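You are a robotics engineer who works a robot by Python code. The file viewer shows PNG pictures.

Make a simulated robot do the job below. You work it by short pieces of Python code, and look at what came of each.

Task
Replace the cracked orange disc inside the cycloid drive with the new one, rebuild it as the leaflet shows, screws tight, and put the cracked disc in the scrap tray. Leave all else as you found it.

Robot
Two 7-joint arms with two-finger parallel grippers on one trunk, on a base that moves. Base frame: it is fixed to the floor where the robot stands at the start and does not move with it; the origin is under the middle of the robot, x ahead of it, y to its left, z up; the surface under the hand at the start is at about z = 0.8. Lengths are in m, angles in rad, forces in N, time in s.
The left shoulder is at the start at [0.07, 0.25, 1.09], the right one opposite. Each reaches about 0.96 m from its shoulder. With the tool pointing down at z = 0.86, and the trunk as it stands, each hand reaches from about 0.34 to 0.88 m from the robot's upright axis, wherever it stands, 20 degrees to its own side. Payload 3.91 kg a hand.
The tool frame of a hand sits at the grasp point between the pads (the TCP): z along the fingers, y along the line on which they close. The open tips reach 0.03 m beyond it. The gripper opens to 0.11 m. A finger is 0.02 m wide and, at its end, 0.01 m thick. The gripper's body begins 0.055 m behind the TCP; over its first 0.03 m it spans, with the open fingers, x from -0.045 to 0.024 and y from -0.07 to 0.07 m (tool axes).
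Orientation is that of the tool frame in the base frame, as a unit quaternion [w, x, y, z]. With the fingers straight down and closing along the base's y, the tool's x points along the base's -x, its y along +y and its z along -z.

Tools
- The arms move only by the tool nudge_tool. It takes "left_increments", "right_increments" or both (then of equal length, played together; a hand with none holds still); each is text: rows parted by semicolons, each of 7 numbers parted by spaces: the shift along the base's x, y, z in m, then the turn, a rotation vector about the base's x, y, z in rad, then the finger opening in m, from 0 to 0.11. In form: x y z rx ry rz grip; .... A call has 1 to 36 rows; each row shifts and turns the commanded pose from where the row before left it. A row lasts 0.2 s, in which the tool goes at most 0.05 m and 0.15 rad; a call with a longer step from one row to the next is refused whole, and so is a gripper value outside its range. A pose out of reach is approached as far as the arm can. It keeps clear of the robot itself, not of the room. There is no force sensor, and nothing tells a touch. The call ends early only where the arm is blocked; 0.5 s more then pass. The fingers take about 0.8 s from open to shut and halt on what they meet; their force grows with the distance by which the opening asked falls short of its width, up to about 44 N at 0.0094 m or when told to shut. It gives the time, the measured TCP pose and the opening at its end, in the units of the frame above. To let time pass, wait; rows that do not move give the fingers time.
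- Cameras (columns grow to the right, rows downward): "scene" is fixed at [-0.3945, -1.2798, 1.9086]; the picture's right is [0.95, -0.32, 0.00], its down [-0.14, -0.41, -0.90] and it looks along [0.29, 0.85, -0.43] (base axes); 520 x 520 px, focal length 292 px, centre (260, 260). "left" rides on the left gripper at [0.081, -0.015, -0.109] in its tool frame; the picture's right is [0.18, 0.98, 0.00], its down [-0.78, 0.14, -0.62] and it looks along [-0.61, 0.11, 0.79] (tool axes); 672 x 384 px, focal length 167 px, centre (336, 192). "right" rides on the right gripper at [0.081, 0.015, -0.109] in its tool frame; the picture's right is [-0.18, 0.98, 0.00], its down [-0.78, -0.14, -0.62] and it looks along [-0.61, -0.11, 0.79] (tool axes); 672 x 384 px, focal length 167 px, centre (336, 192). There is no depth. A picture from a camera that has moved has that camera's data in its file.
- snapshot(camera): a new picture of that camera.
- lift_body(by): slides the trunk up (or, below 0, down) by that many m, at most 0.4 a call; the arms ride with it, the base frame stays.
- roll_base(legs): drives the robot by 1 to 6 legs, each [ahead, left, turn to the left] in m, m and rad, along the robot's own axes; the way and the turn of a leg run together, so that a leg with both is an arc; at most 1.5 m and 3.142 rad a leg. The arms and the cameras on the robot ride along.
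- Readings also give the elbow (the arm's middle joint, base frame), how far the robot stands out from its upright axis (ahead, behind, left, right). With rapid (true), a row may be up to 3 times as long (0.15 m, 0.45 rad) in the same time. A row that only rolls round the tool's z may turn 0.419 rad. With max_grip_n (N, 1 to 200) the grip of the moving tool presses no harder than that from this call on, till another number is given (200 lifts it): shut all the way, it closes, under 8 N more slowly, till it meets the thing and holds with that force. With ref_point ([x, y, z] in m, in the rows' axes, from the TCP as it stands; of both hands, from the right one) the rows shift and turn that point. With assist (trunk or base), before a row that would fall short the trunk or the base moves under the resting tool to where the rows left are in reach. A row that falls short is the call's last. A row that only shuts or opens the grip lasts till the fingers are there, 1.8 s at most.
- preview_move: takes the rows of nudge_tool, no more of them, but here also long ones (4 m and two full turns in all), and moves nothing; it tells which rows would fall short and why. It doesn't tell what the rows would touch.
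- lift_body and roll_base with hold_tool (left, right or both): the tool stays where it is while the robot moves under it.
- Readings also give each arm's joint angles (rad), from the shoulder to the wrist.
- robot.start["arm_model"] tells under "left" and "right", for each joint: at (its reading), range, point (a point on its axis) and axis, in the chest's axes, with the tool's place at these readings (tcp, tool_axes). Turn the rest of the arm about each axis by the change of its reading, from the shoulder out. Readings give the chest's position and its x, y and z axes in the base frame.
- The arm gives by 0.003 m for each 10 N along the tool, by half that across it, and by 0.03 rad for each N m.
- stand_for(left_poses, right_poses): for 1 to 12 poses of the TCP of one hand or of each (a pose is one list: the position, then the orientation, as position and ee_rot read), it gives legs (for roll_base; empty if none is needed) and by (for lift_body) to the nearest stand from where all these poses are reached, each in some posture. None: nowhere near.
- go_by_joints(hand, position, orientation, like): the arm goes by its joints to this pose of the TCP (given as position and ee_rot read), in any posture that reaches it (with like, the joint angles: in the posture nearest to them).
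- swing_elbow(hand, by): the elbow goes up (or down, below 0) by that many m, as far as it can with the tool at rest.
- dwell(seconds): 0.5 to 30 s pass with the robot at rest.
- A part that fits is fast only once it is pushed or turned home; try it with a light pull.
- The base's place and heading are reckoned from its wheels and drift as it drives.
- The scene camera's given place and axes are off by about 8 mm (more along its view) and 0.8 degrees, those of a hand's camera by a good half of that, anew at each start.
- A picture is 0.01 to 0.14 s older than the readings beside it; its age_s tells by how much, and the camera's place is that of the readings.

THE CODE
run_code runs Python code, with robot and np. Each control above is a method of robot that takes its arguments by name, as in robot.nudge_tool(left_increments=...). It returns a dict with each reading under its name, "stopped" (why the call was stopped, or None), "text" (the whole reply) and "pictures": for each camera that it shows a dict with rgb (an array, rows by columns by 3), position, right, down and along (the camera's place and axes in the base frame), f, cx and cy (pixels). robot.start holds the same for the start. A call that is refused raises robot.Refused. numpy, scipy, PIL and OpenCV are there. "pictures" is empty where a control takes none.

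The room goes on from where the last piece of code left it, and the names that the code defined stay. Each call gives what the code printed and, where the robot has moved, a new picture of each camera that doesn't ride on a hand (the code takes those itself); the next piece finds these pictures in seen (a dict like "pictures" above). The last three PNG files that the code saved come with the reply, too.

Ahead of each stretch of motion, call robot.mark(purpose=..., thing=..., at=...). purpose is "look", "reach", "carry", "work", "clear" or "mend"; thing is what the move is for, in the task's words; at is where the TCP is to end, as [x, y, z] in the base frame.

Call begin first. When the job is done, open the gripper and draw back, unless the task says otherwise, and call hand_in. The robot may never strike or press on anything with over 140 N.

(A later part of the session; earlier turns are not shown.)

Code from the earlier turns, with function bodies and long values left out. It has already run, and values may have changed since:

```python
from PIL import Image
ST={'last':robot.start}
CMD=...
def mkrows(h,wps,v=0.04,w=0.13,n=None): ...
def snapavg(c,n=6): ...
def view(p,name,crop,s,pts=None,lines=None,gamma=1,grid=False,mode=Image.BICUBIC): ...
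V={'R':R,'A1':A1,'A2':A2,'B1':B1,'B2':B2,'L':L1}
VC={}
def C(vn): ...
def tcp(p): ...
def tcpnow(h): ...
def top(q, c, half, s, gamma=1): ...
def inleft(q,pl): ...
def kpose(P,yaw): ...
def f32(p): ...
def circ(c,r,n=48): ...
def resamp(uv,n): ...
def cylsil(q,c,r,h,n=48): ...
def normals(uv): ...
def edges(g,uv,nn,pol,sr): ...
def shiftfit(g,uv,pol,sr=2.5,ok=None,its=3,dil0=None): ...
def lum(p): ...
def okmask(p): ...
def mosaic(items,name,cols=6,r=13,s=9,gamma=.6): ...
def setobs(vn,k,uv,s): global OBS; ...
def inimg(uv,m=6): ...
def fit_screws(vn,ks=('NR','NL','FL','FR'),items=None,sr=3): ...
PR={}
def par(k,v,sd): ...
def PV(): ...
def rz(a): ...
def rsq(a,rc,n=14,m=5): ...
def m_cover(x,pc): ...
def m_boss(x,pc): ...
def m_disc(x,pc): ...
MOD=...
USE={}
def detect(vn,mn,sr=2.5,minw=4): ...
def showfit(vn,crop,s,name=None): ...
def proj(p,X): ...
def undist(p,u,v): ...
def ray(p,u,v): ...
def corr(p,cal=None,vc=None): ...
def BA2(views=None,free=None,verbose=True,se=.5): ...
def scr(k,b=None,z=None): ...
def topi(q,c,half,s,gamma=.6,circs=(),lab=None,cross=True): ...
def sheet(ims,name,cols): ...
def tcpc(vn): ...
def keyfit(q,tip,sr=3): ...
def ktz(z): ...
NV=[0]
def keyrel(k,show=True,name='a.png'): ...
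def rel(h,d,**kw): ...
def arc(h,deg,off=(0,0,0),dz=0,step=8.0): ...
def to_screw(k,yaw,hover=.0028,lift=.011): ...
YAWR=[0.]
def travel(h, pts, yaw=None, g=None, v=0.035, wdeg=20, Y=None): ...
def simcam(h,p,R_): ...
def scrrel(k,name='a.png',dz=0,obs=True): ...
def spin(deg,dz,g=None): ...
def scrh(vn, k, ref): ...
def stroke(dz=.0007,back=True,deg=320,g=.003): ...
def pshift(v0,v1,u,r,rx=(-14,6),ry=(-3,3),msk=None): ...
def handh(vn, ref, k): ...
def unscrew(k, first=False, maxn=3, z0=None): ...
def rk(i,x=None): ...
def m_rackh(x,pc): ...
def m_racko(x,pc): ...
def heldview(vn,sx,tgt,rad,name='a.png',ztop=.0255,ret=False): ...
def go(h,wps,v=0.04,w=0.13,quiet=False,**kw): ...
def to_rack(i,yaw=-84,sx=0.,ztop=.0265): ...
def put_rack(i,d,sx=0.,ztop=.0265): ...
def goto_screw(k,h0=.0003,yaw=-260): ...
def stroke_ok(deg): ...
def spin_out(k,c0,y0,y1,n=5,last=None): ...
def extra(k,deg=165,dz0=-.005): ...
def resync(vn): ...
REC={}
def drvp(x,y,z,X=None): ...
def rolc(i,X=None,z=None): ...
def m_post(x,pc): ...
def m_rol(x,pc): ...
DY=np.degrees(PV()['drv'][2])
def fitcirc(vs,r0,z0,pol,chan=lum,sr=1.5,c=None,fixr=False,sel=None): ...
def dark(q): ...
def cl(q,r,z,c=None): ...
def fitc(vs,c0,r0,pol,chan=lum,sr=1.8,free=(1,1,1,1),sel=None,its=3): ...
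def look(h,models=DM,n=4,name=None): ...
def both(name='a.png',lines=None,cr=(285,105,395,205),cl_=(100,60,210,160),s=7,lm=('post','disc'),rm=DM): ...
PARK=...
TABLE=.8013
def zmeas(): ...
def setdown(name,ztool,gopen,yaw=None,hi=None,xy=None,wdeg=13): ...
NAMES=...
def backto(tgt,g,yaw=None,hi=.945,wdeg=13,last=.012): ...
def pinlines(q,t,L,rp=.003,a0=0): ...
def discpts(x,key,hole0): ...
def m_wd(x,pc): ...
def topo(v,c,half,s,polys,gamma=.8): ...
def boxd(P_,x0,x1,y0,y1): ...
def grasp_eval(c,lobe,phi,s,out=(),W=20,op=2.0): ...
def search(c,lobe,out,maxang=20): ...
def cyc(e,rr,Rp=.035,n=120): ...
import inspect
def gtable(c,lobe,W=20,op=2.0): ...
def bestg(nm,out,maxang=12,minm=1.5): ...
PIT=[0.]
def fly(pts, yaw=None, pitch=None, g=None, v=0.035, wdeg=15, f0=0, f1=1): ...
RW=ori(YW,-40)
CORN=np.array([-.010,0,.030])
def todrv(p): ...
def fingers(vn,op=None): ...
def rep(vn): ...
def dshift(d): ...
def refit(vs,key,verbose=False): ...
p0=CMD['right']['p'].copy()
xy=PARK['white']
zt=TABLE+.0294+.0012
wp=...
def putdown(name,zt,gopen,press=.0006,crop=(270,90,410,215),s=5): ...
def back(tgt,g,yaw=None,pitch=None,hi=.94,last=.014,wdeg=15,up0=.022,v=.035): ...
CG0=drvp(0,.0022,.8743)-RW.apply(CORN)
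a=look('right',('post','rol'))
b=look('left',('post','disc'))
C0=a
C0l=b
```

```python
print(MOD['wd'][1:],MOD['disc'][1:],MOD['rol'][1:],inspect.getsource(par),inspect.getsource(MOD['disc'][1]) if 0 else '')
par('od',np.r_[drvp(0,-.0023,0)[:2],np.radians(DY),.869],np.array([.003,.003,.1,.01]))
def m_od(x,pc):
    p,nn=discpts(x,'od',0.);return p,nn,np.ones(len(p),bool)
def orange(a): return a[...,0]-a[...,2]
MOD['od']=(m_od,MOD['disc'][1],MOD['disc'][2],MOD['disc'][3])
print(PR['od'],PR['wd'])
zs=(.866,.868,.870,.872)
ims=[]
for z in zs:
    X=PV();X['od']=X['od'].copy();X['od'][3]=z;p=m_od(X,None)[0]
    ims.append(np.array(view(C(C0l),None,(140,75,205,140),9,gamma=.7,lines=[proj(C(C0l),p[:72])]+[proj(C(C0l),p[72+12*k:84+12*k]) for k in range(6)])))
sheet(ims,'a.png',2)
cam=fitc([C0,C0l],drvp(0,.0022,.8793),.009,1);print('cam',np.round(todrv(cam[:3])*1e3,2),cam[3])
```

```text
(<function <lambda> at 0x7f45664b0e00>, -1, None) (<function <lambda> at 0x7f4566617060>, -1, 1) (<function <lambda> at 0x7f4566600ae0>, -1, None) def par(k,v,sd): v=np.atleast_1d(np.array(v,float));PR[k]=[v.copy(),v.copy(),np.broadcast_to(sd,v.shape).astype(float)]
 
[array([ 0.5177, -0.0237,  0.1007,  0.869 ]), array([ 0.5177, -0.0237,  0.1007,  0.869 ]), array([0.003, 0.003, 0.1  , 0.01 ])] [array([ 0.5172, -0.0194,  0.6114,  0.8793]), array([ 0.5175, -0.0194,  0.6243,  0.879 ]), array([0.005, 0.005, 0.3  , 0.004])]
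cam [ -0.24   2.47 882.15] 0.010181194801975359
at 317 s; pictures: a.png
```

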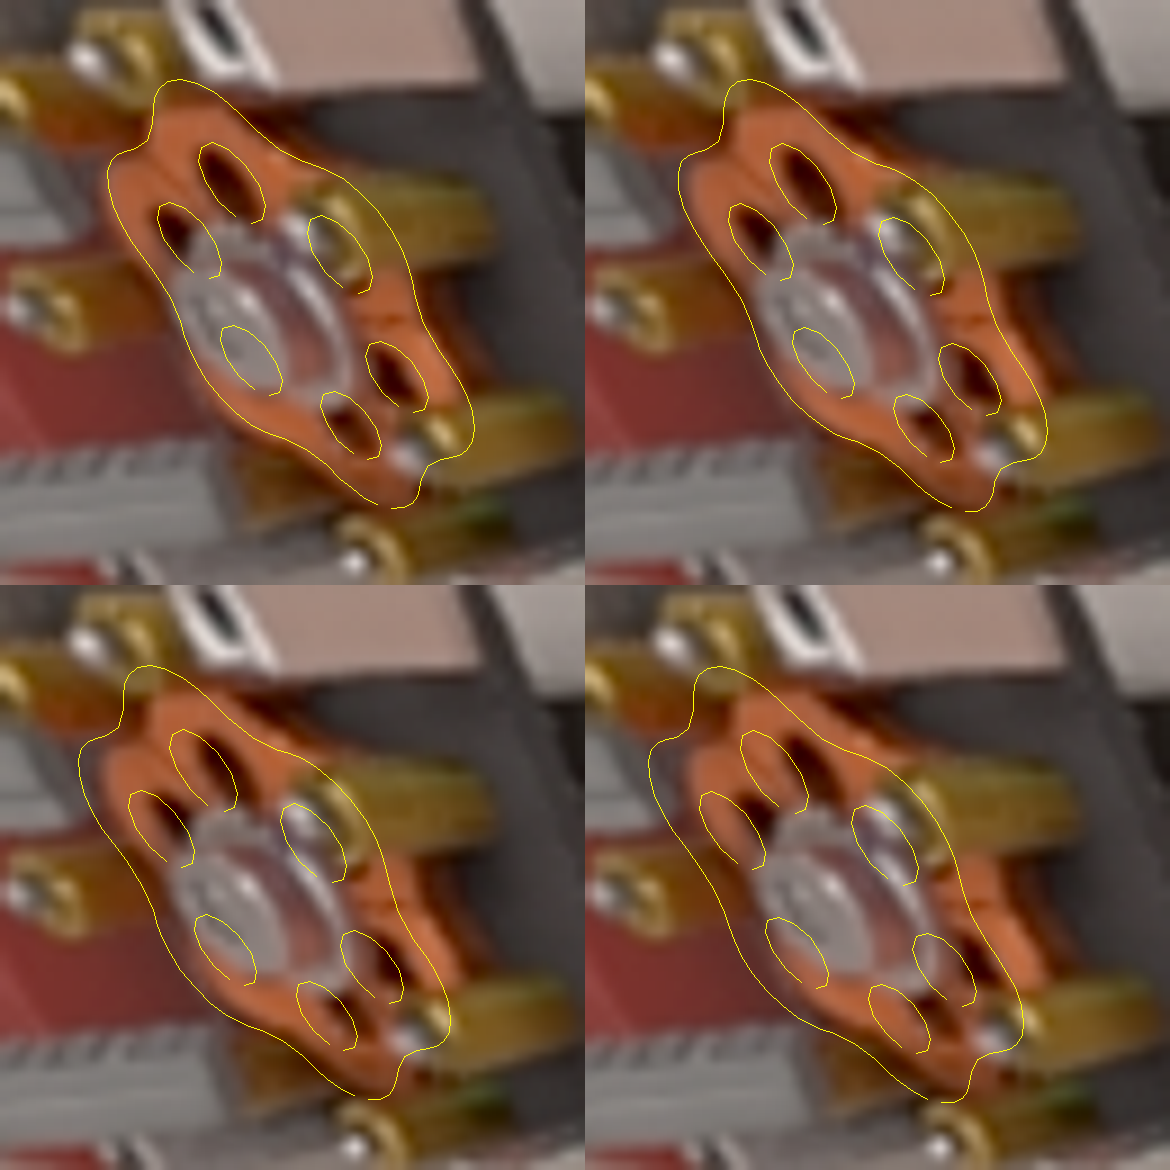

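```python
PR['od'][0][3]=.8665
for v in(C0,C0l):
    USE[v]=list(USE[v])+['od']
for sr in(2.5,1.5):
    for v in(C0,C0l): detect(v,'od',sr,minw=6)
    BA2(views=[C0,C0l],free=['od'],verbose=(sr<2))
X=PV();print('od',todrv([*X['od'][:2],X['od'][3]])*1e3,np.degrees(X['od'][2]-X['drv'][2]))
cam=fitc([C0],drvp(0,.0022,.8793),.009,-1,free=(1,1,0,1));print('cam',np.round(todrv(cam[:3])*1e3,2),cam[3])
ims=[]
for zt_,zs_ in((.8793,.870),(.8785,.872)):
    sp=fitc([C0],drvp(0,0,zs_),.0125,-1,free=(1,1,0,1),sel=None);print('spacer',np.round(todrv(sp[:3])*1e3,2),sp[3])
    cs=[drvp(0,.0022,zt_)+circ([0,0,0],.009,40),drvp(0,0,zs_)+circ([0,0,0],.0125,40)]
    ims.append(np.array(view(C(C0l),None,(150,90,190,130),14,gamma=.8,lines=[proj(C(C0l),c_) for c_ in cs])))
    ims.append(np.array(view(C(C0),None,(320,157,360,197),14,gamma=1.3,lines=[proj(C(C0),c_) for c_ in cs])))
sheet(ims,'a.png',2)
V['lz2']=snapavg('left',12);VC['lz2']=VC[C0l]
view(C('lz2'),'b.png',(145,85,195,135),20,gamma=.8,mode=Image.LANCZOS)
```

```text
cost 116.29339631348383 404
vr173 [ 1.73  0.08  0.74 -0.01 -0.38 -0.04] 
vl174 [-0.9   0.02  0.05  0.    0.23 -0.46] 
od [517.93 -24.19 105.95 866.25] [0.13 0.14 5.85 0.16]
od [  0.1816  -2.8268 866.2471] 0.3007418777504496
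cam [ -0.11   2.77 879.3 ] 0.008707261806688701
spacer [ -0.13   0.06 870.  ] 0.01279681990524275
spacer [  0.02  -0.18 872.  ] 0.012670205949136027
at 317 s; pictures: a.png, b.png
```

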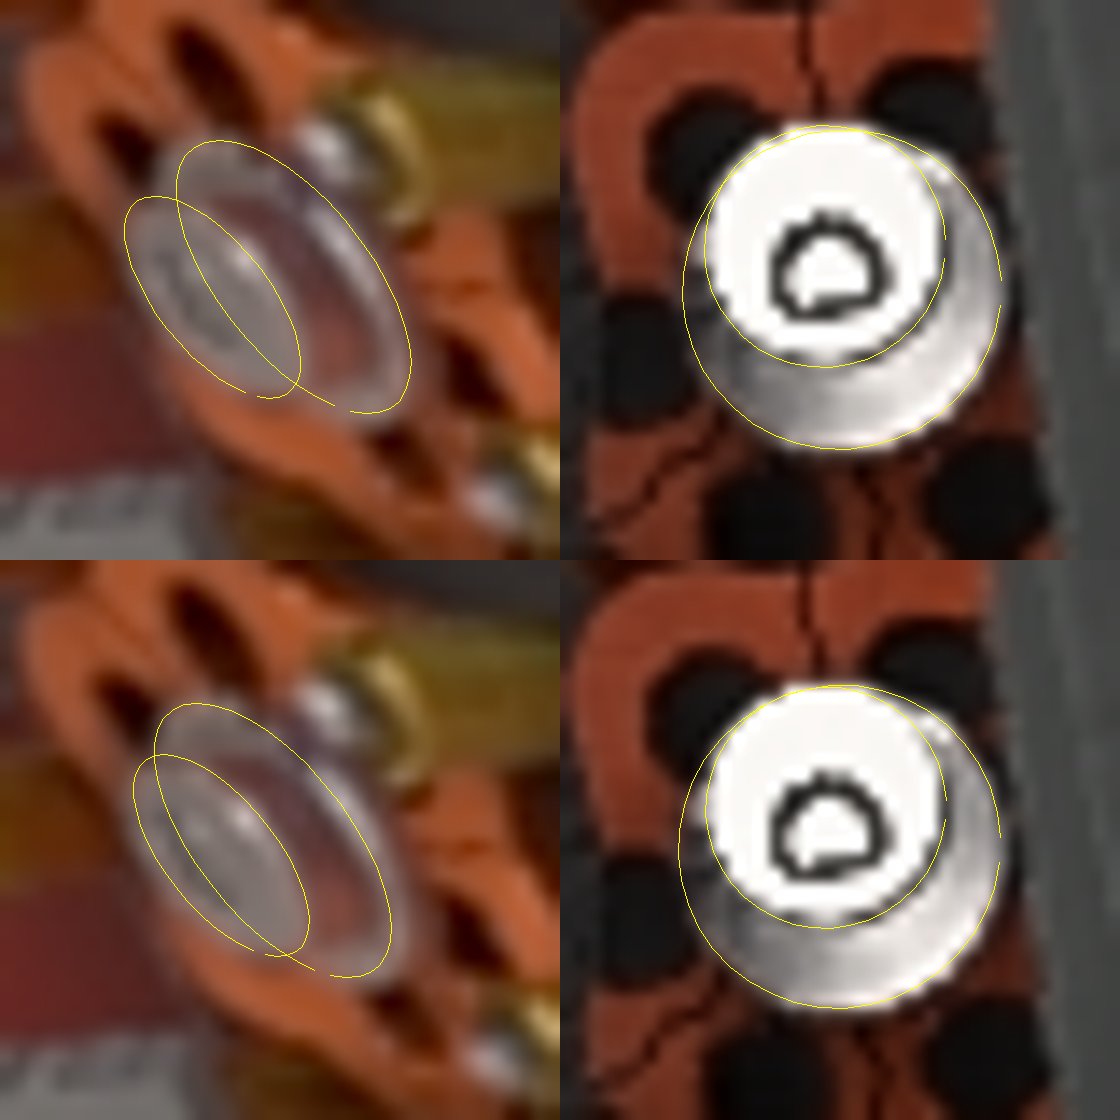

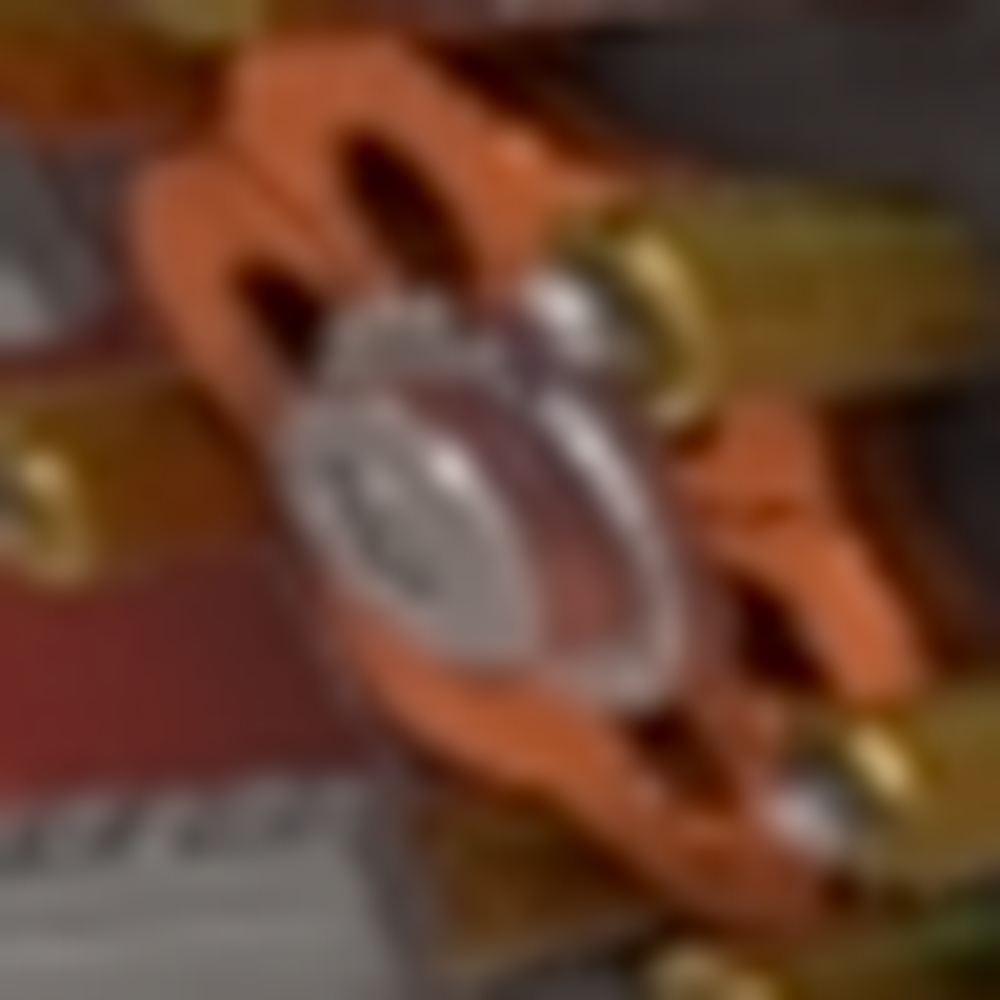

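```python
CG0=drvp(-.0001,.0024,.8733)-RW.apply(CORN);resync(C0);rep(C0)
go('right',[dict(p=CG0+[0,0,.007],n=1),dict(p=CG0,n=2,g=.023),dict(n=1)])
a=look('right',('post','rol'));rep(a)
cam=fitc([a],drvp(0,.0024,.8793),.009,-1,free=(1,1,0,1));print('cam',np.round(todrv(cam[:3])*1e3,2),cam[3])
view(C(a),'a.png',(270,90,410,215),8,gamma=.9,lines=[proj(C(a),f_) for f_ in fingers(a)])
```

```text
r173 tcp(drv) [ -0.3  -11.61 915.81] corner [ -0.35   0.01 886.4 ] close dir yaw -0.05 roll -0.12 pitch 40.0 vc [ 1.7  0.1  0.7 -0.  -0.4 -0. ]
right t=317.5 tcp [ 0.52   -0.0302  0.9031] err [1.7 0.4 0.4] rot [-0.15  0.17 -0.1 ] open 0.0231 q [ 1.3   0.69 -1.33  1.94 -1.42  1.08 -0.52] elb z 1.0035
r175 tcp(drv) [  1.41  -8.87 902.94] corner [  1.34   2.68 873.5 ] close dir yaw -0.09 roll -0.18 pitch 39.86 vc [-0.2  0.1 -0.1  0.  -0.   0.1]
cam [ -0.11   2.79 879.3 ] 0.008733184483722995
at 318 s; pictures: scene, a.png
```

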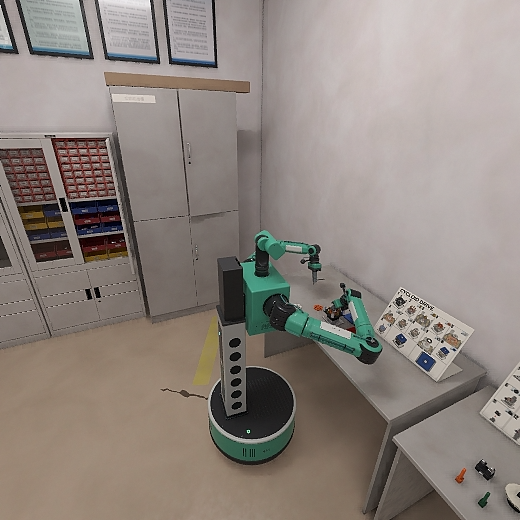

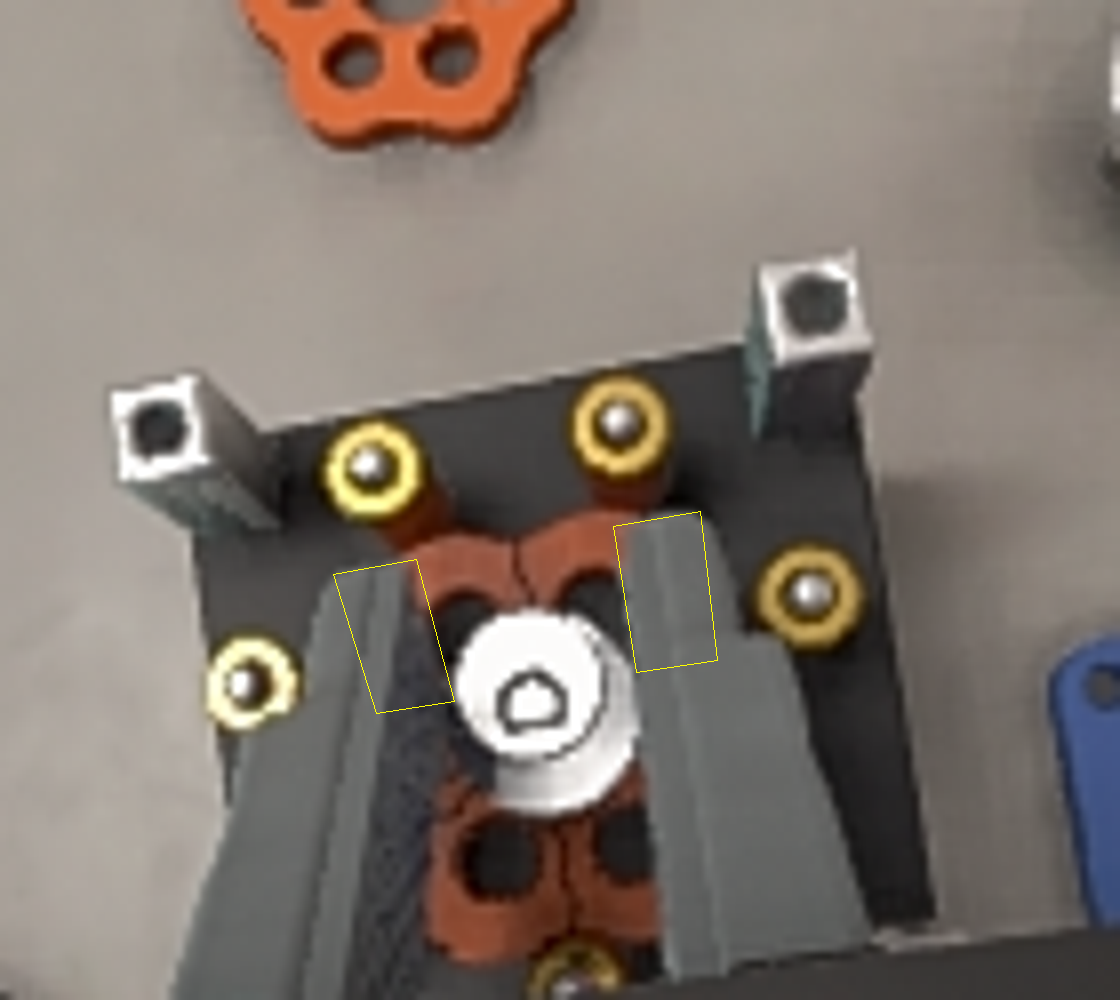

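```python
C1=a
go('right',[rel('right',dshift([-1.6,0,0]),n=1),dict(g=.0125,n=1),dict(n=1)])
a=look('right',('post','rol'));b=look('left',('post','disc'));rep(a)
REC['cam']=dict(seat=(a,b),cmd=CMD['right']['p'].copy(),yaw=YAWR[0])
cam=fitc([a],drvp(0,.0024,.8793),.009,-1,free=(1,1,0,1));print('cam',np.round(todrv(cam[:3])*1e3,2),cam[3])
i1=np.array(view(C(a),None,(300,140,380,215),7,gamma=1))
PARK['cam']=np.array([.366,.216])
robot.mark(purpose='carry',thing='upper cam',at=[*PARK['cam'],.8335])
go('right',[rel('right',[0,0,4],n=2),rel('right',[0,0,13],n=2),dict(n=1)])
a=look('right',('post','rol'));b=look('left',('post','disc'));rep(a)
REC['cam']['up']=[(13,a,b)]
sheet([i1,np.array(view(C(a),None,(300,140,380,215),7,gamma=1))],'a.png',2)
view(C(b),'b.png',(110,60,210,150),10,gamma=.7)
```

```text
right t=318.4 tcp [ 0.5177 -0.03    0.9033] err [1.1 0.7 0.6] rot [-0.2   0.22  0.01] open 0.0167 q [ 1.3   0.69 -1.33  1.94 -1.42  1.08 -0.51] elb z 1.0035
r176 tcp(drv) [ -0.07  -8.23 903.02] corner [ -0.19   3.3  873.57] close dir yaw 0.01 roll -0.23 pitch 39.83 vc [ 0.5  0.4 -0.3  0.1 -0.1  0. ]
cam [ -0.41   2.67 879.3 ] 0.00873579912431455
right t=319.8 tcp [ 0.5187 -0.0284  0.9143] err [ 2.   2.4 -1.4] rot [-0.03  0.2  -0.07] open 0.0167 q [ 1.31  0.69 -1.32  1.94 -1.4   1.1  -0.5 ] elb z 1.0094
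r178 tcp(drv) [  0.33  -7.47 914.22] corner [  0.24   4.15 884.81] close dir yaw -0.06 roll -0.2 pitch 39.99 vc [-0.2 -0.4 -0.1 -0.1 -0.   0.1]
at 320 s; pictures: scene, a.png, b.png
```

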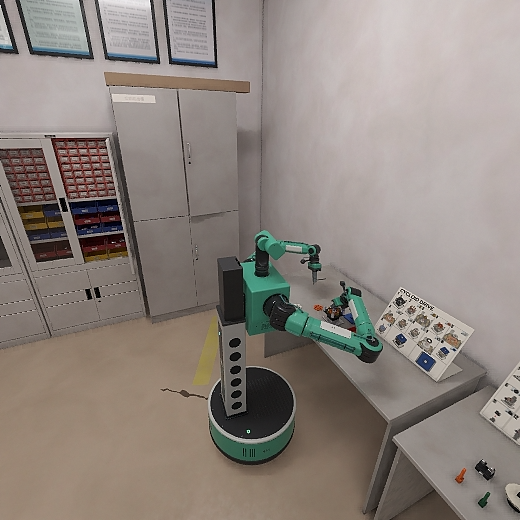

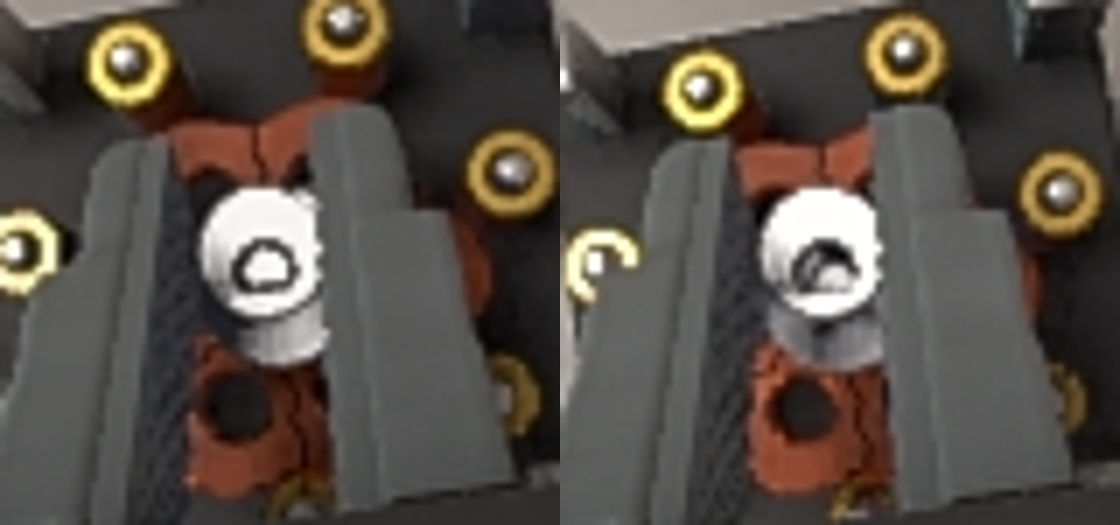

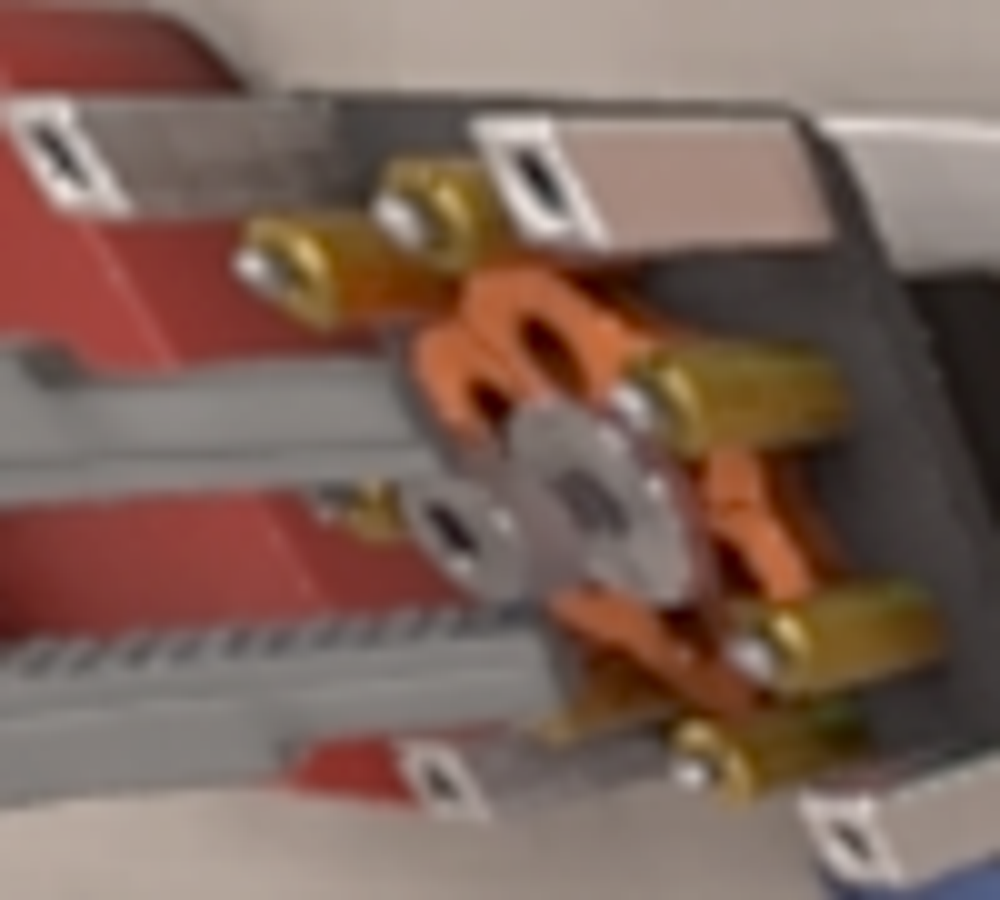

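```python
seq=['r162','r164','r166','r168']
print(V['r164']['read'].keys())
for vn in ['r162','r164','r166','r168','r173','r175','r176','r178']:
    rd=V[vn]['read'];t=tcpc(vn)[0]
    print(vn,np.round(t*1e3,2),'read-true',np.round((np.array(rd['right_position'])-t)*1e3,2),'cam-true',np.round((tcp(V[vn])[0]-t)*1e3,2),np.round(rd['right_joint angles'],4),rd.get('chest_position'))
print(ST['move']['text'])
```

```text
dict_keys(['stopped', 't', 'left_position', 'left_ee_rot', 'left_opening', 'left_joint angles', 'left_elbow', 'right_position', 'right_ee_rot', 'right_opening', 'right_joint angles', 'right_elbow', "right joints allow a turn about the tool's z of", 'trunk travel left (down, up)', 'robot x, y, heading', 'stands out', 'chest position', 'chest axes'])
r162 [518.67 -41.46 915.7 ] read-true [0.23 0.06 0.1 ] cam-true [-0.26  1.41 -0.11] [ 1.281  0.712 -1.292  1.95  -1.407  1.11  -0.531] None
r164 [520.   -41.2  903.13] read-true [-0.6   0.5   0.57] cam-true [-1.22  0.96 -0.25] [ 1.262  0.71  -1.302  1.941 -1.421  1.098 -0.546] None
r166 [519.66 -41.21 903.03] read-true [-0.56  0.31  0.87] cam-true [-1.3   0.87  0.06] [ 1.264  0.71  -1.3    1.943 -1.421  1.1   -0.546] None
r168 [519.45 -42.26 915.64] read-true [ 0.85 -0.14  0.26] cam-true [-1.7   0.59  0.88] [ 1.302  0.716 -1.311  1.948 -1.391  1.101 -0.536] None
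r173 [518.33 -32.97 915.81] read-true [-0.43 -0.33  0.59] cam-true [-1.78 -0.08 -0.74] [ 1.316  0.696 -1.319  1.946 -1.4    1.096 -0.511] None
r175 [519.76 -30.07 902.94] read-true [ 0.34 -0.73 -0.04] cam-true [ 0.22 -0.1   0.13] [ 1.299  0.688 -1.33   1.937 -1.417  1.084 -0.52 ] None
r176 [518.22 -29.59 903.02] read-true [ 0.18 -0.01 -0.62] cam-true [-0.47 -0.41  0.26] [ 1.299  0.689 -1.332  1.943 -1.421  1.082 -0.513] None
r178 [518.54 -28.79 914.22] read-true [ 0.26  0.09 -0.62] cam-true [0.16 0.42 0.07] [ 1.314  0.686 -1.319  1.941 -1.405  1.098 -0.504] None
t: 319.8
left_position: [0.5184, 0.2442, 0.9588]
left_ee_rot: [-0.003, 0.027, 0.991, -0.131]
left_opening: 0.0043
left_joint angles: [1.552, 1.031, -1.389, 1.997, 1.785, -1.511, 0.922]
left_elbow: [0.2947, 0.5854, 1.0857]
right_position: [0.5188, -0.0287, 0.9136]
right_ee_rot: [-0.254, 0.632, 0.696, 0.228]
right_opening: 0.0167
right_joint angles: [1.314, 0.686, -1.319, 1.941, -1.405, 1.098, -0.504]
right_elbow: [0.3818, -0.4881, 1.0094]
right joints allow a turn about the tool's z of: [4.538, -2.443]
trunk travel left (down, up): [-0.525, 0.415]
robot x, y, heading: [0.0003, 0.0016, -0.001]
stands out: [0.586, 0.29, 0.66, 0.564]
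chest position: [0.0031, 0.0005, 1.0864]
chest axes: [[1.0, 0.0, -0.0038], [0.0, 1.0, -0.0005], [0.0038, 0.0005, 1.0]]
at 320 s; pictures: none, as the robot has not moved
```

```python
LOG=[]
_go=go
def go(h,wps,**kw):
    p0=CMD[h]['p'].copy();n0=len(mkrows(h,wps)[0]);r=_go(h,wps,**kw)
    LOG.append(dict(h=h,d=CMD[h]['p']-p0,n=n0,t=r['t'],read=np.array(r[h+'_position']),cam=ST[h][0].copy(),nv=NV[0]));return r
def carry(xy,zt,yaw=None,pitch=None,hi=.94,up0=.018,wdeg=15,hov=.005):
    p0=CMD['right']['p'].copy();CMD['right']['p']=p0+[0,0,up0];xy=np.array(xy)
    wp=[dict(p=p0+[0,0,up0],n=1)]+fly([np.r_[p0[:2]*.85+xy*.15,hi],np.r_[p0[:2]*.2+xy*.8,hi-.005],np.r_[xy,hi-.04],np.r_[xy,zt+.025]],yaw=yaw,pitch=pitch,v=.033,wdeg=wdeg)+[dict(p=np.r_[xy,zt+hov],n=2),dict(n=1)]
    CMD['right']['p']=p0;go('right',wp,rapid=True)
resync('r178')
carry(PARK['cam'],.8317)
a=look('right',());view(C(a),'a.png',(240,90,440,260),5,gamma=.8)
putdown('cam',.8319,.028,crop=(300,140,380,215),s=7)
```

```text
right t=322.9 tcp [0.3643 0.216  0.8366] err [-1.7 -0.  -0.1] rot [-0.12  0.21  0.01] open 0.0167 q [ 1.27  0.1  -1.6   1.94 -2.    0.94  0.2 ] elb z 0.9711
right t=323.8 tcp [0.366  0.2164 0.8327] err [-0.   0.4  1.6] rot [-0.01  0.13 -0.01] open 0.0167 q [ 1.26  0.1  -1.6   1.93 -2.01  0.93  0.2 ] elb z 0.9673
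z 0.8368896802075321 0.832484463925995 goal 0.8319
parked at [0.3655 0.2162 0.8322]
at 324 s; pictures: scene, a.png, c.png
```

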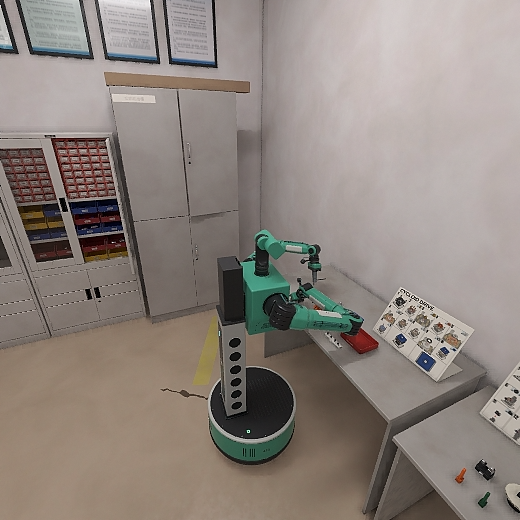

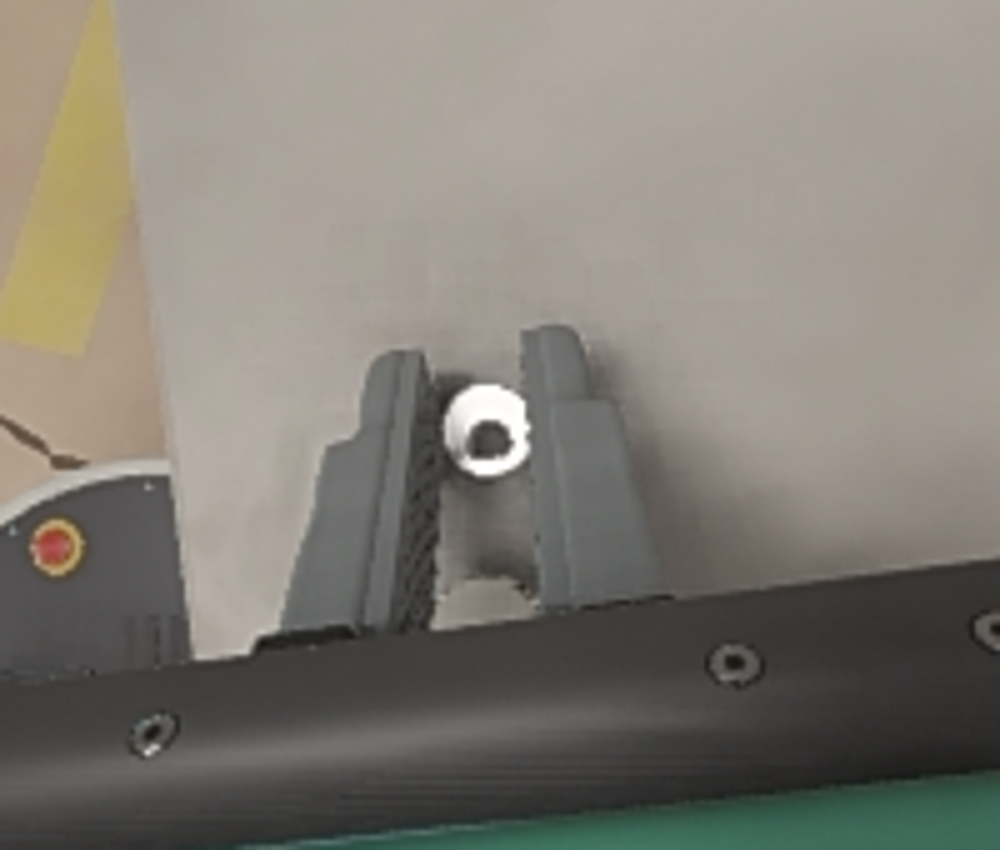

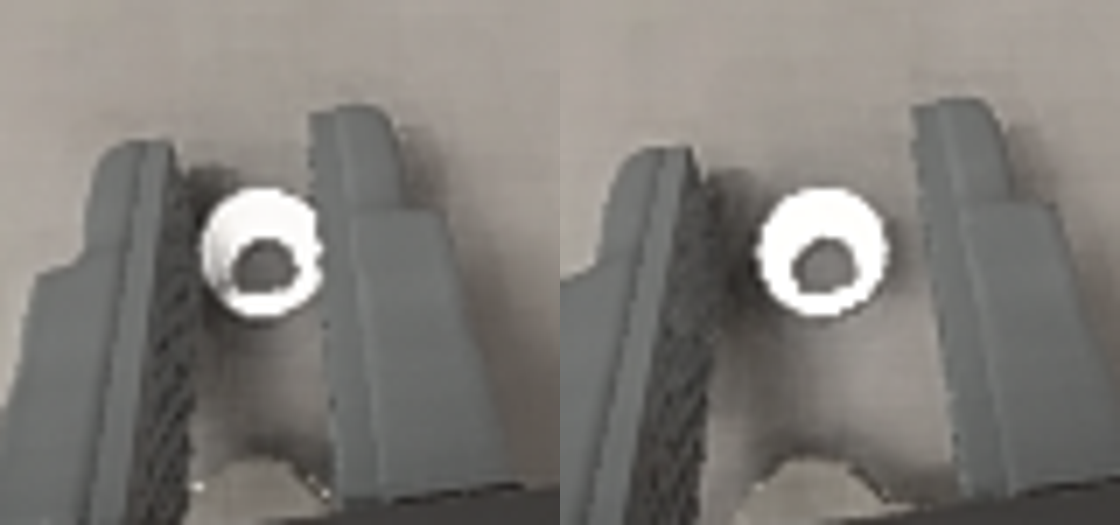

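```python
SG0=drvp(0,.0,.8667)-RW.apply(CORN)
robot.mark(purpose='reach',thing='spacer washer',at=list(SG0))
back(SG0+[0,.001,.018],.032)
a=look('right',('post','rol','od'));b=look('left',('post','disc'));rep(a);S0=a;S0l=b
sp=fitc([a],drvp(0,0,.8707),.0127,-1,free=(1,1,0,1));print('spacer',np.round(todrv(sp[:3])*1e3,2),sp[3])
sp2=fitc([a,b],drvp(0,0,.8707),.0127,-1);print('spacer',np.round(todrv(sp2[:3])*1e3,2),sp2[3])
view(C(a),'a.png',(270,90,410,215),8,gamma=.9,lines=[proj(C(a),f_) for f_ in fingers(a)])
view(C(b),'b.png',(140,75,205,140),15,gamma=.7,lines=[proj(C(b),sp[:3]+circ([0,0,0],sp[3],40))])
```

```text
right t=327.4 tcp [ 0.5182 -0.0326  0.9141] err [-0.4 -0.7 -0. ] rot [-0.15  0.32  0.12] open 0.0318 q [ 1.31  0.7  -1.33  1.94 -1.4   1.09 -0.52] elb z 1.016
r183 tcp(drv) [  0.59 -11.32 914.42] corner [  0.4    0.24 884.99] close dir yaw 0.1 roll -0.33 pitch 39.88 vc [ 1.   0.   0.3 -0.  -0.2 -0.4]
spacer [  0.08  -0.   870.7 ] 0.012807876972882305
spacer [  0.12  -0.06 871.25] 0.01290355233140105
at 327 s; pictures: scene, a.png, b.png
```

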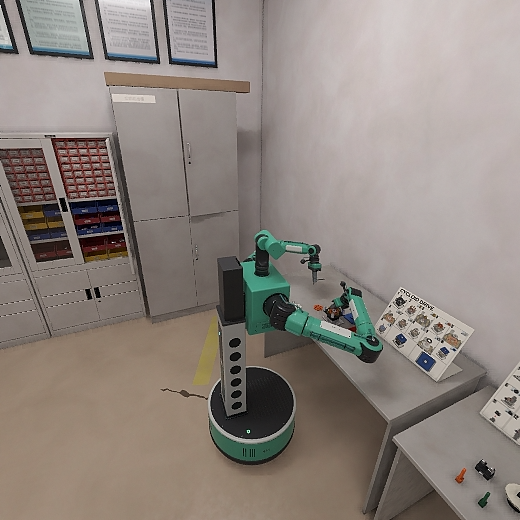

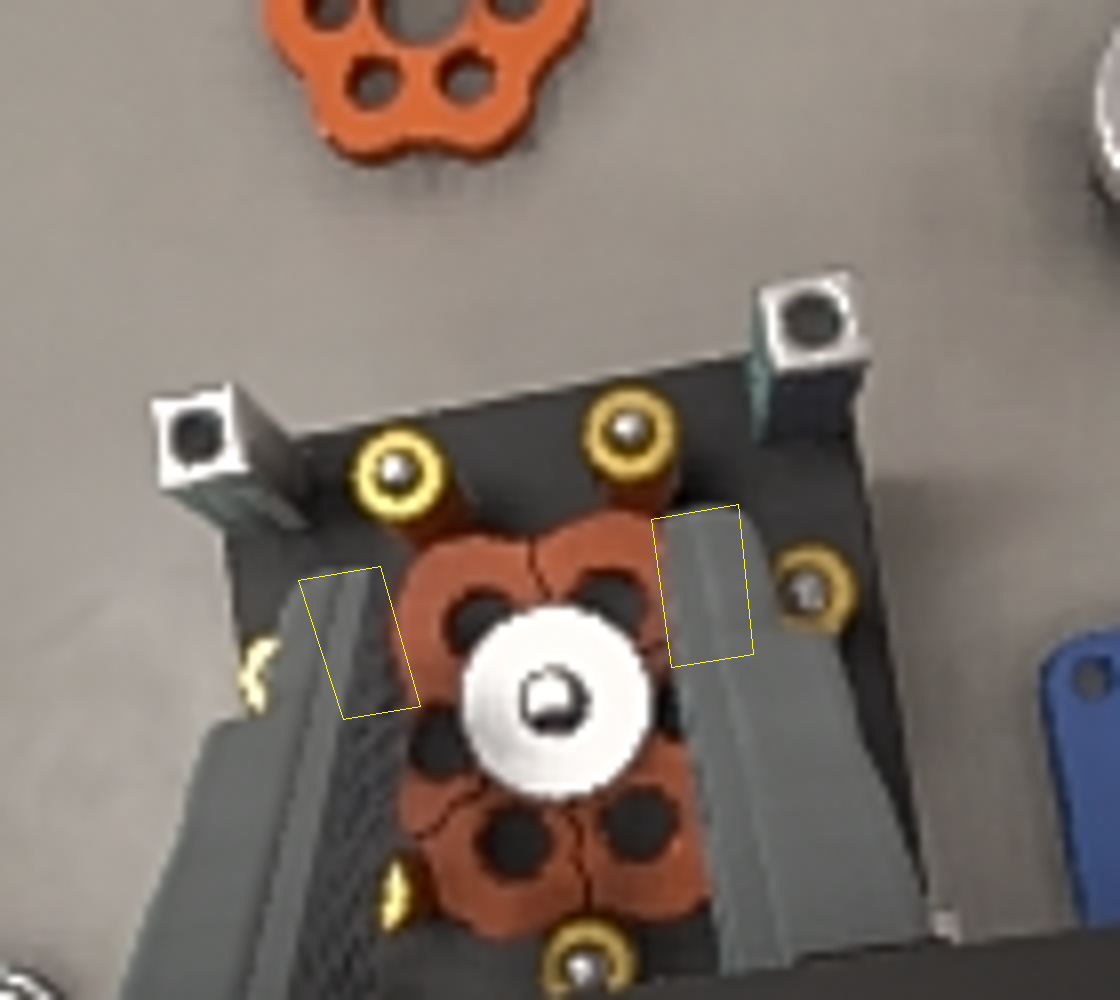

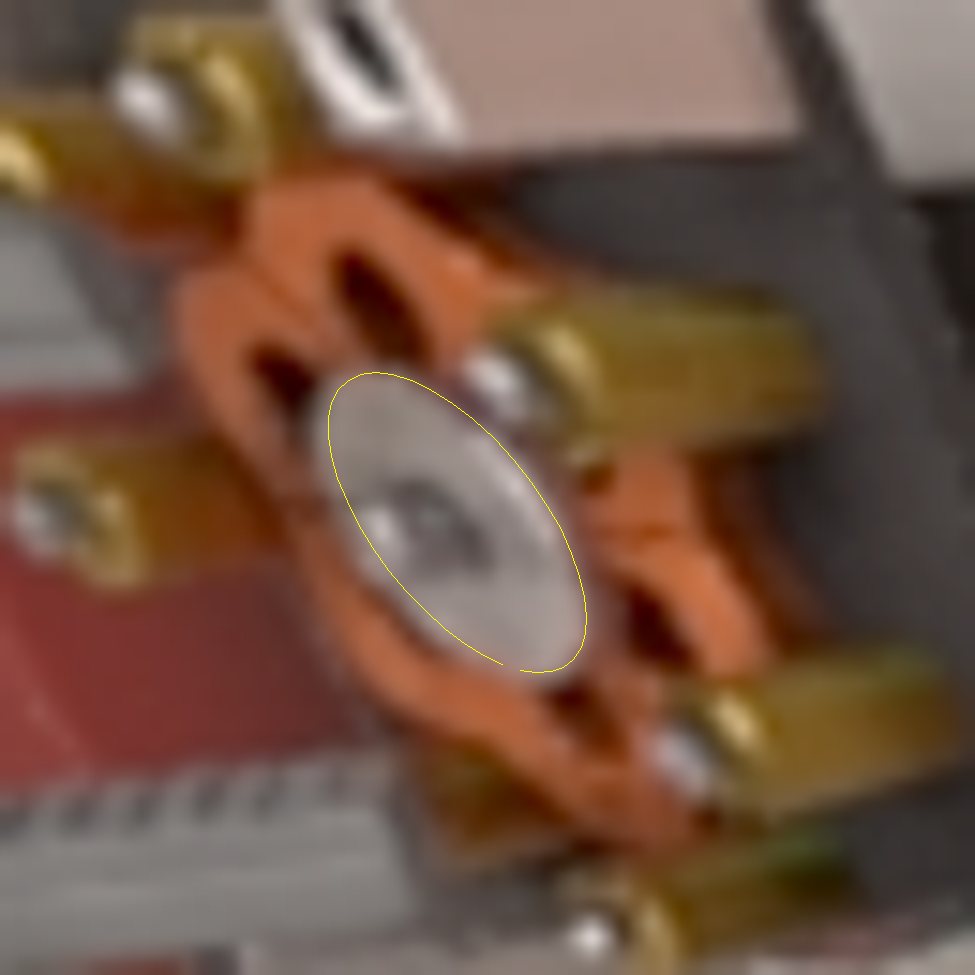

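```python
resync(S0);SG0=drvp(-.0005,-.0001,.8665)-RW.apply(CORN)
go('right',[dict(p=SG0+[0,0,.008],n=1,g=.031),dict(p=SG0,n=2)])
a=look('right',('post','rol','od'));rep(a)
view(C(a),'a.png',(270,90,410,215),8,gamma=.9,lines=[proj(C(a),f_) for f_ in fingers(a)])
```

```text
right t=328.4 tcp [ 0.5169 -0.033   0.8948] err [-1.3  0.1 -1.1] rot [-0.1   0.21 -0.07] open 0.0318 q [ 1.29  0.7  -1.34  1.94 -1.43  1.07 -0.53] elb z 1.003
r185 tcp(drv) [ -1.37 -11.14 895.58] corner [ -1.47   0.45 866.16] close dir yaw -0.06 roll -0.21 pitch 39.93 vc [ 0.3  0.4  0.8  0.1 -0.1  0.2]
at 328 s; pictures: scene, a.png
```

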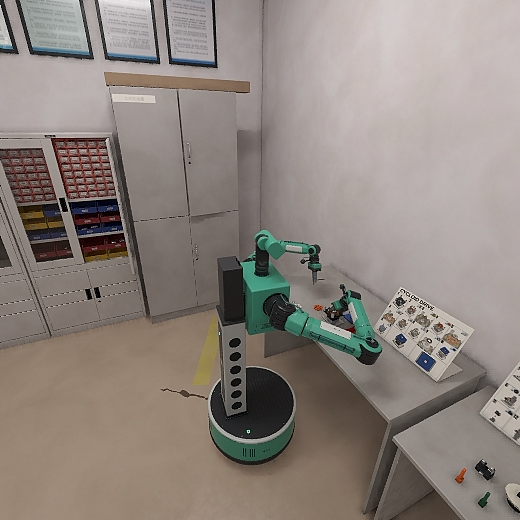

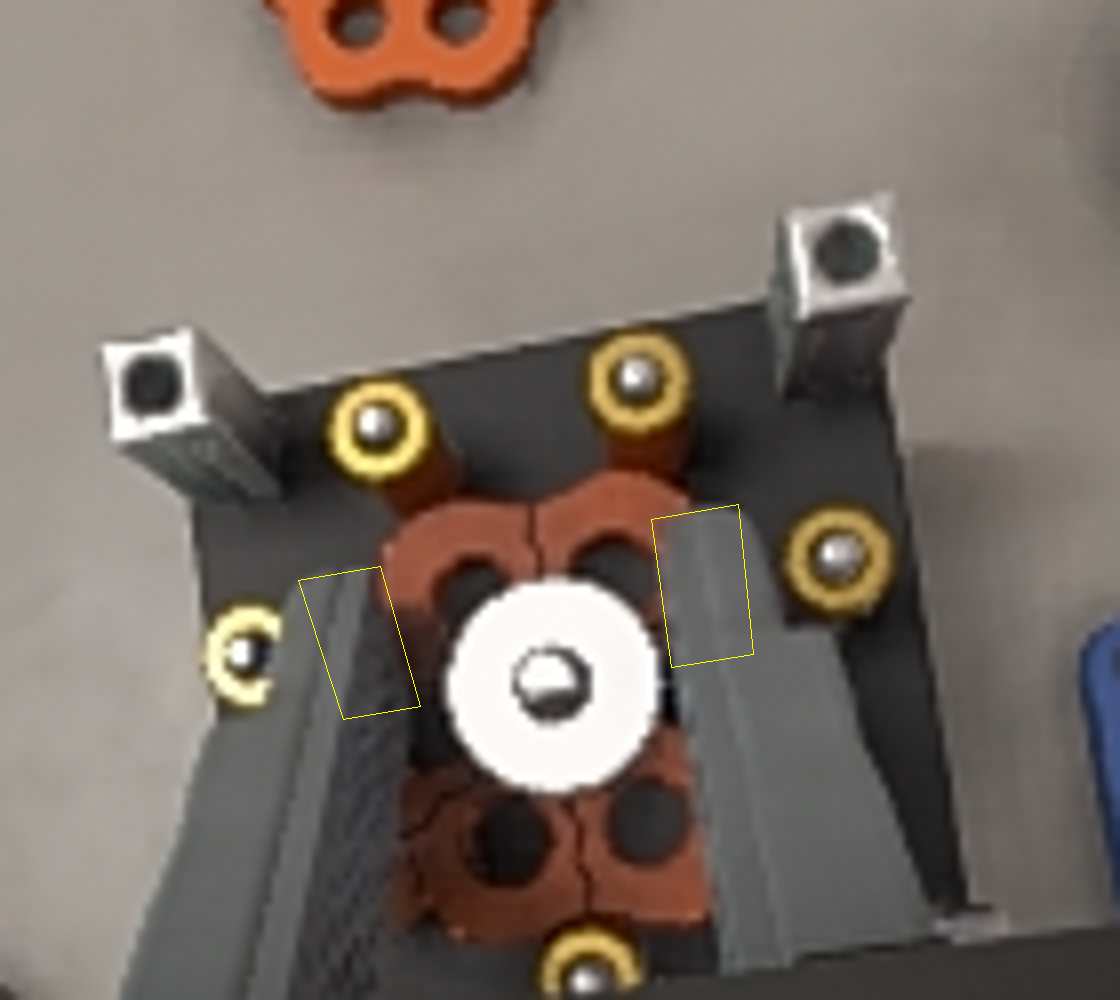

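```python
go('right',[rel('right',dshift([1.3,-.3,.3]),n=1),dict(g=.0205,n=1),dict(n=1)])
a=look('right',('post','rol','od'));b=look('left',('post','disc'));rep(a)
REC['spacer']=dict(seat=(a,b),cmd=CMD['right']['p'].copy(),yaw=YAWR[0])
sp=fitc([a],drvp(0,0,.8712),.0128,-1,free=(1,1,0,1));print('spacer',np.round(todrv(sp[:3])*1e3,2),sp[3])
i1=np.array(view(C(a),None,(300,140,380,215),7,gamma=1))
PARK['spacer']=np.array([.431,.1635])
robot.mark(purpose='carry',thing='spacer washer',at=[*PARK['spacer'],.830])
go('right',[rel('right',[0,0,6],n=2),rel('right',[0,0,18],n=2)])
a=look('right',('post','rol','od'));b=look('left',('post','disc'));rep(a)
REC['spacer']['up']=[(18,a,b)]
sheet([i1,np.array(view(C(a),None,(300,140,380,215),7,gamma=1))],'a.png',2)
view(C(b),'b.png',(110,60,210,150),10,gamma=.7)
```

```text
right t=329.3 tcp [ 0.5184 -0.0335  0.8968] err [-1.1 -0.2  0.6] rot [-0.15  0.34 -0.02] open 0.0251 q [ 1.29  0.7  -1.34  1.94 -1.42  1.07 -0.53] elb z 1.003
r186 tcp(drv) [  0.18 -12.11 896.6 ] corner [  0.01  -0.54 867.16] close dir yaw -0.02 roll -0.35 pitch 39.88 vc [ 0.5  0.1 -0.2  0.  -0.1  0. ]
spacer [ -0.13  -0.15 871.2 ] 0.012853001053706738
right t=330.5 tcp [ 0.5184 -0.032   0.9132] err [-1.1  1.3 -1. ] rot [-0.16  0.37 -0.  ] open 0.0251 q [ 1.31  0.7  -1.33  1.94 -1.4   1.09 -0.52] elb z 1.012
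r188 tcp(drv) [  0.38 -11.46 913.92] corner [  0.18   0.1  884.49] close dir yaw -0.01 roll -0.38 pitch 39.87 vc [ 0.6 -0.7  0.7 -0.1 -0.1 -0.1]
at 331 s; pictures: scene, a.png, b.png
```

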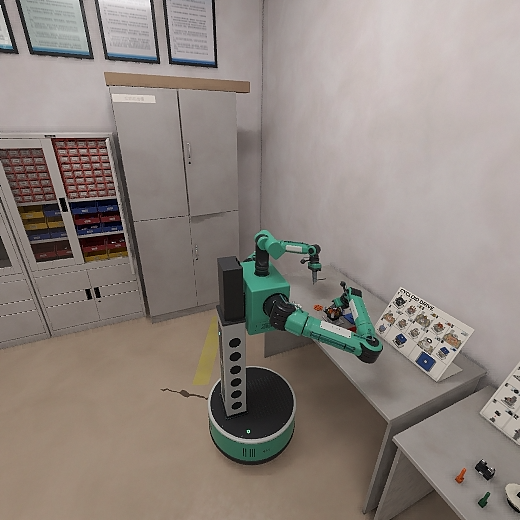

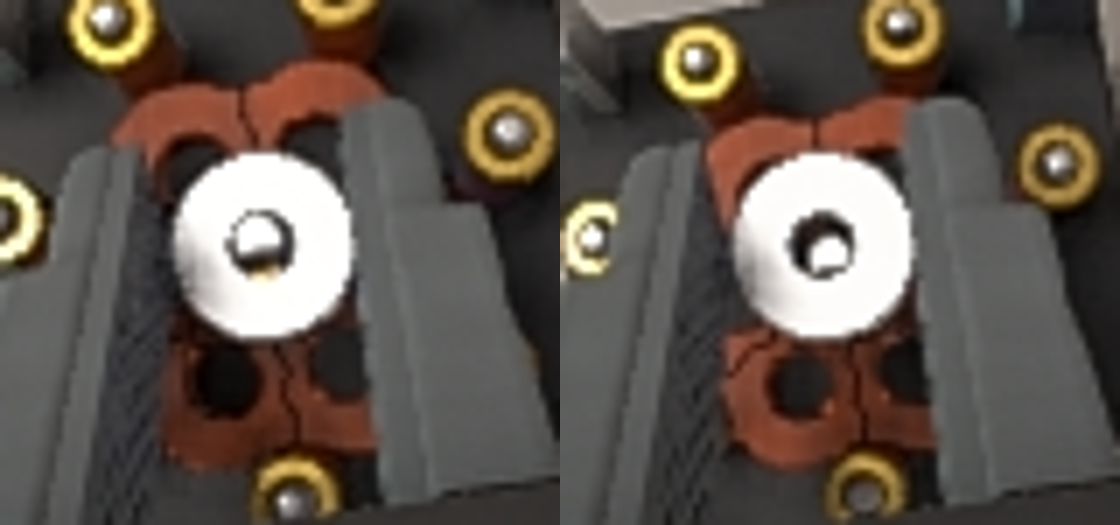

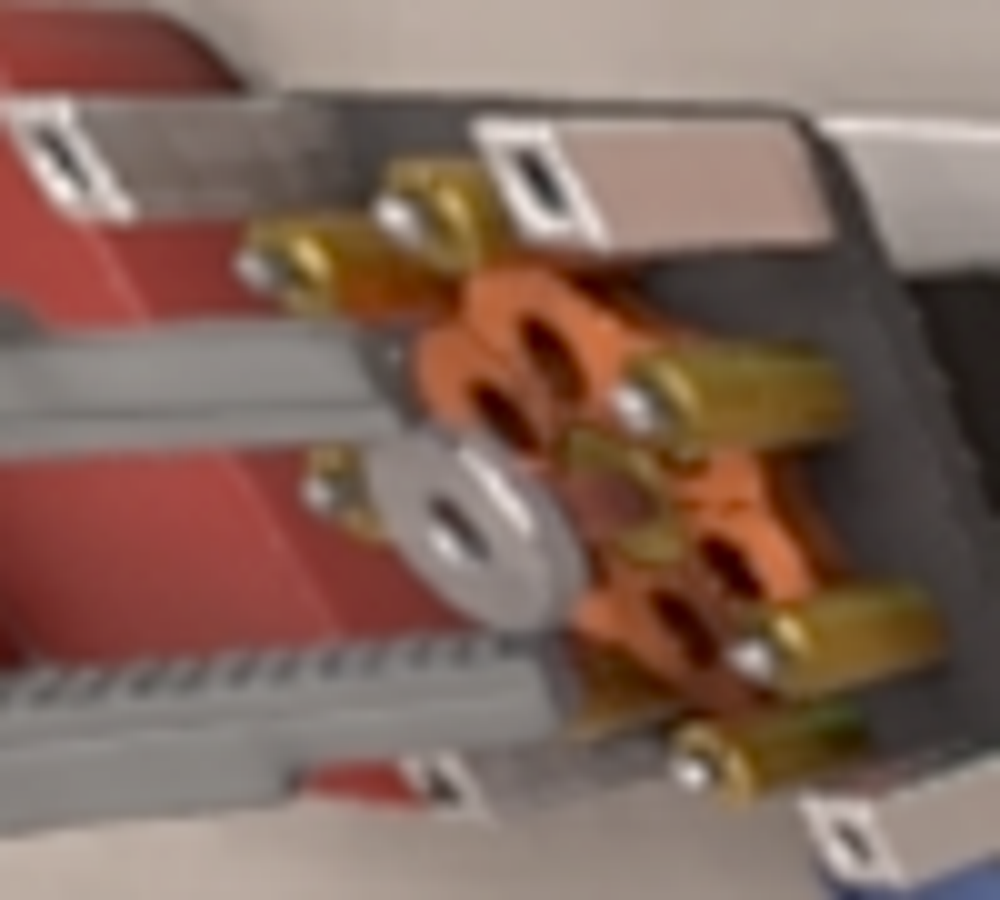

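```python
resync('r188')
carry(PARK['spacer'],.8307)
a=look('right',());view(C(a),'a.png',(240,90,440,260),5,gamma=.8)
putdown('spacer',.8307,.034,crop=(300,140,380,215),s=7)
```

```text
right t=333.3 tcp [0.431  0.1639 0.8344] err [-0.   0.4 -1.3] rot [-0.14  0.38 -0.03] open 0.0251 q [ 1.27  0.25 -1.55  1.89 -1.83  0.92 -0.04] elb z 0.9746
right t=334.0 tcp [0.4304 0.1642 0.8304] err [-0.6  0.7 -0.1] rot [-0.23  0.26 -0.05] open 0.0251 q [ 1.26  0.25 -1.55  1.89 -1.84  0.91 -0.04] elb z 0.9703
z 0.835312885284534 0.830690824029548 goal 0.8307
parked at [0.4302 0.163  0.8302]
at 335 s; pictures: scene, a.png, c.png
```

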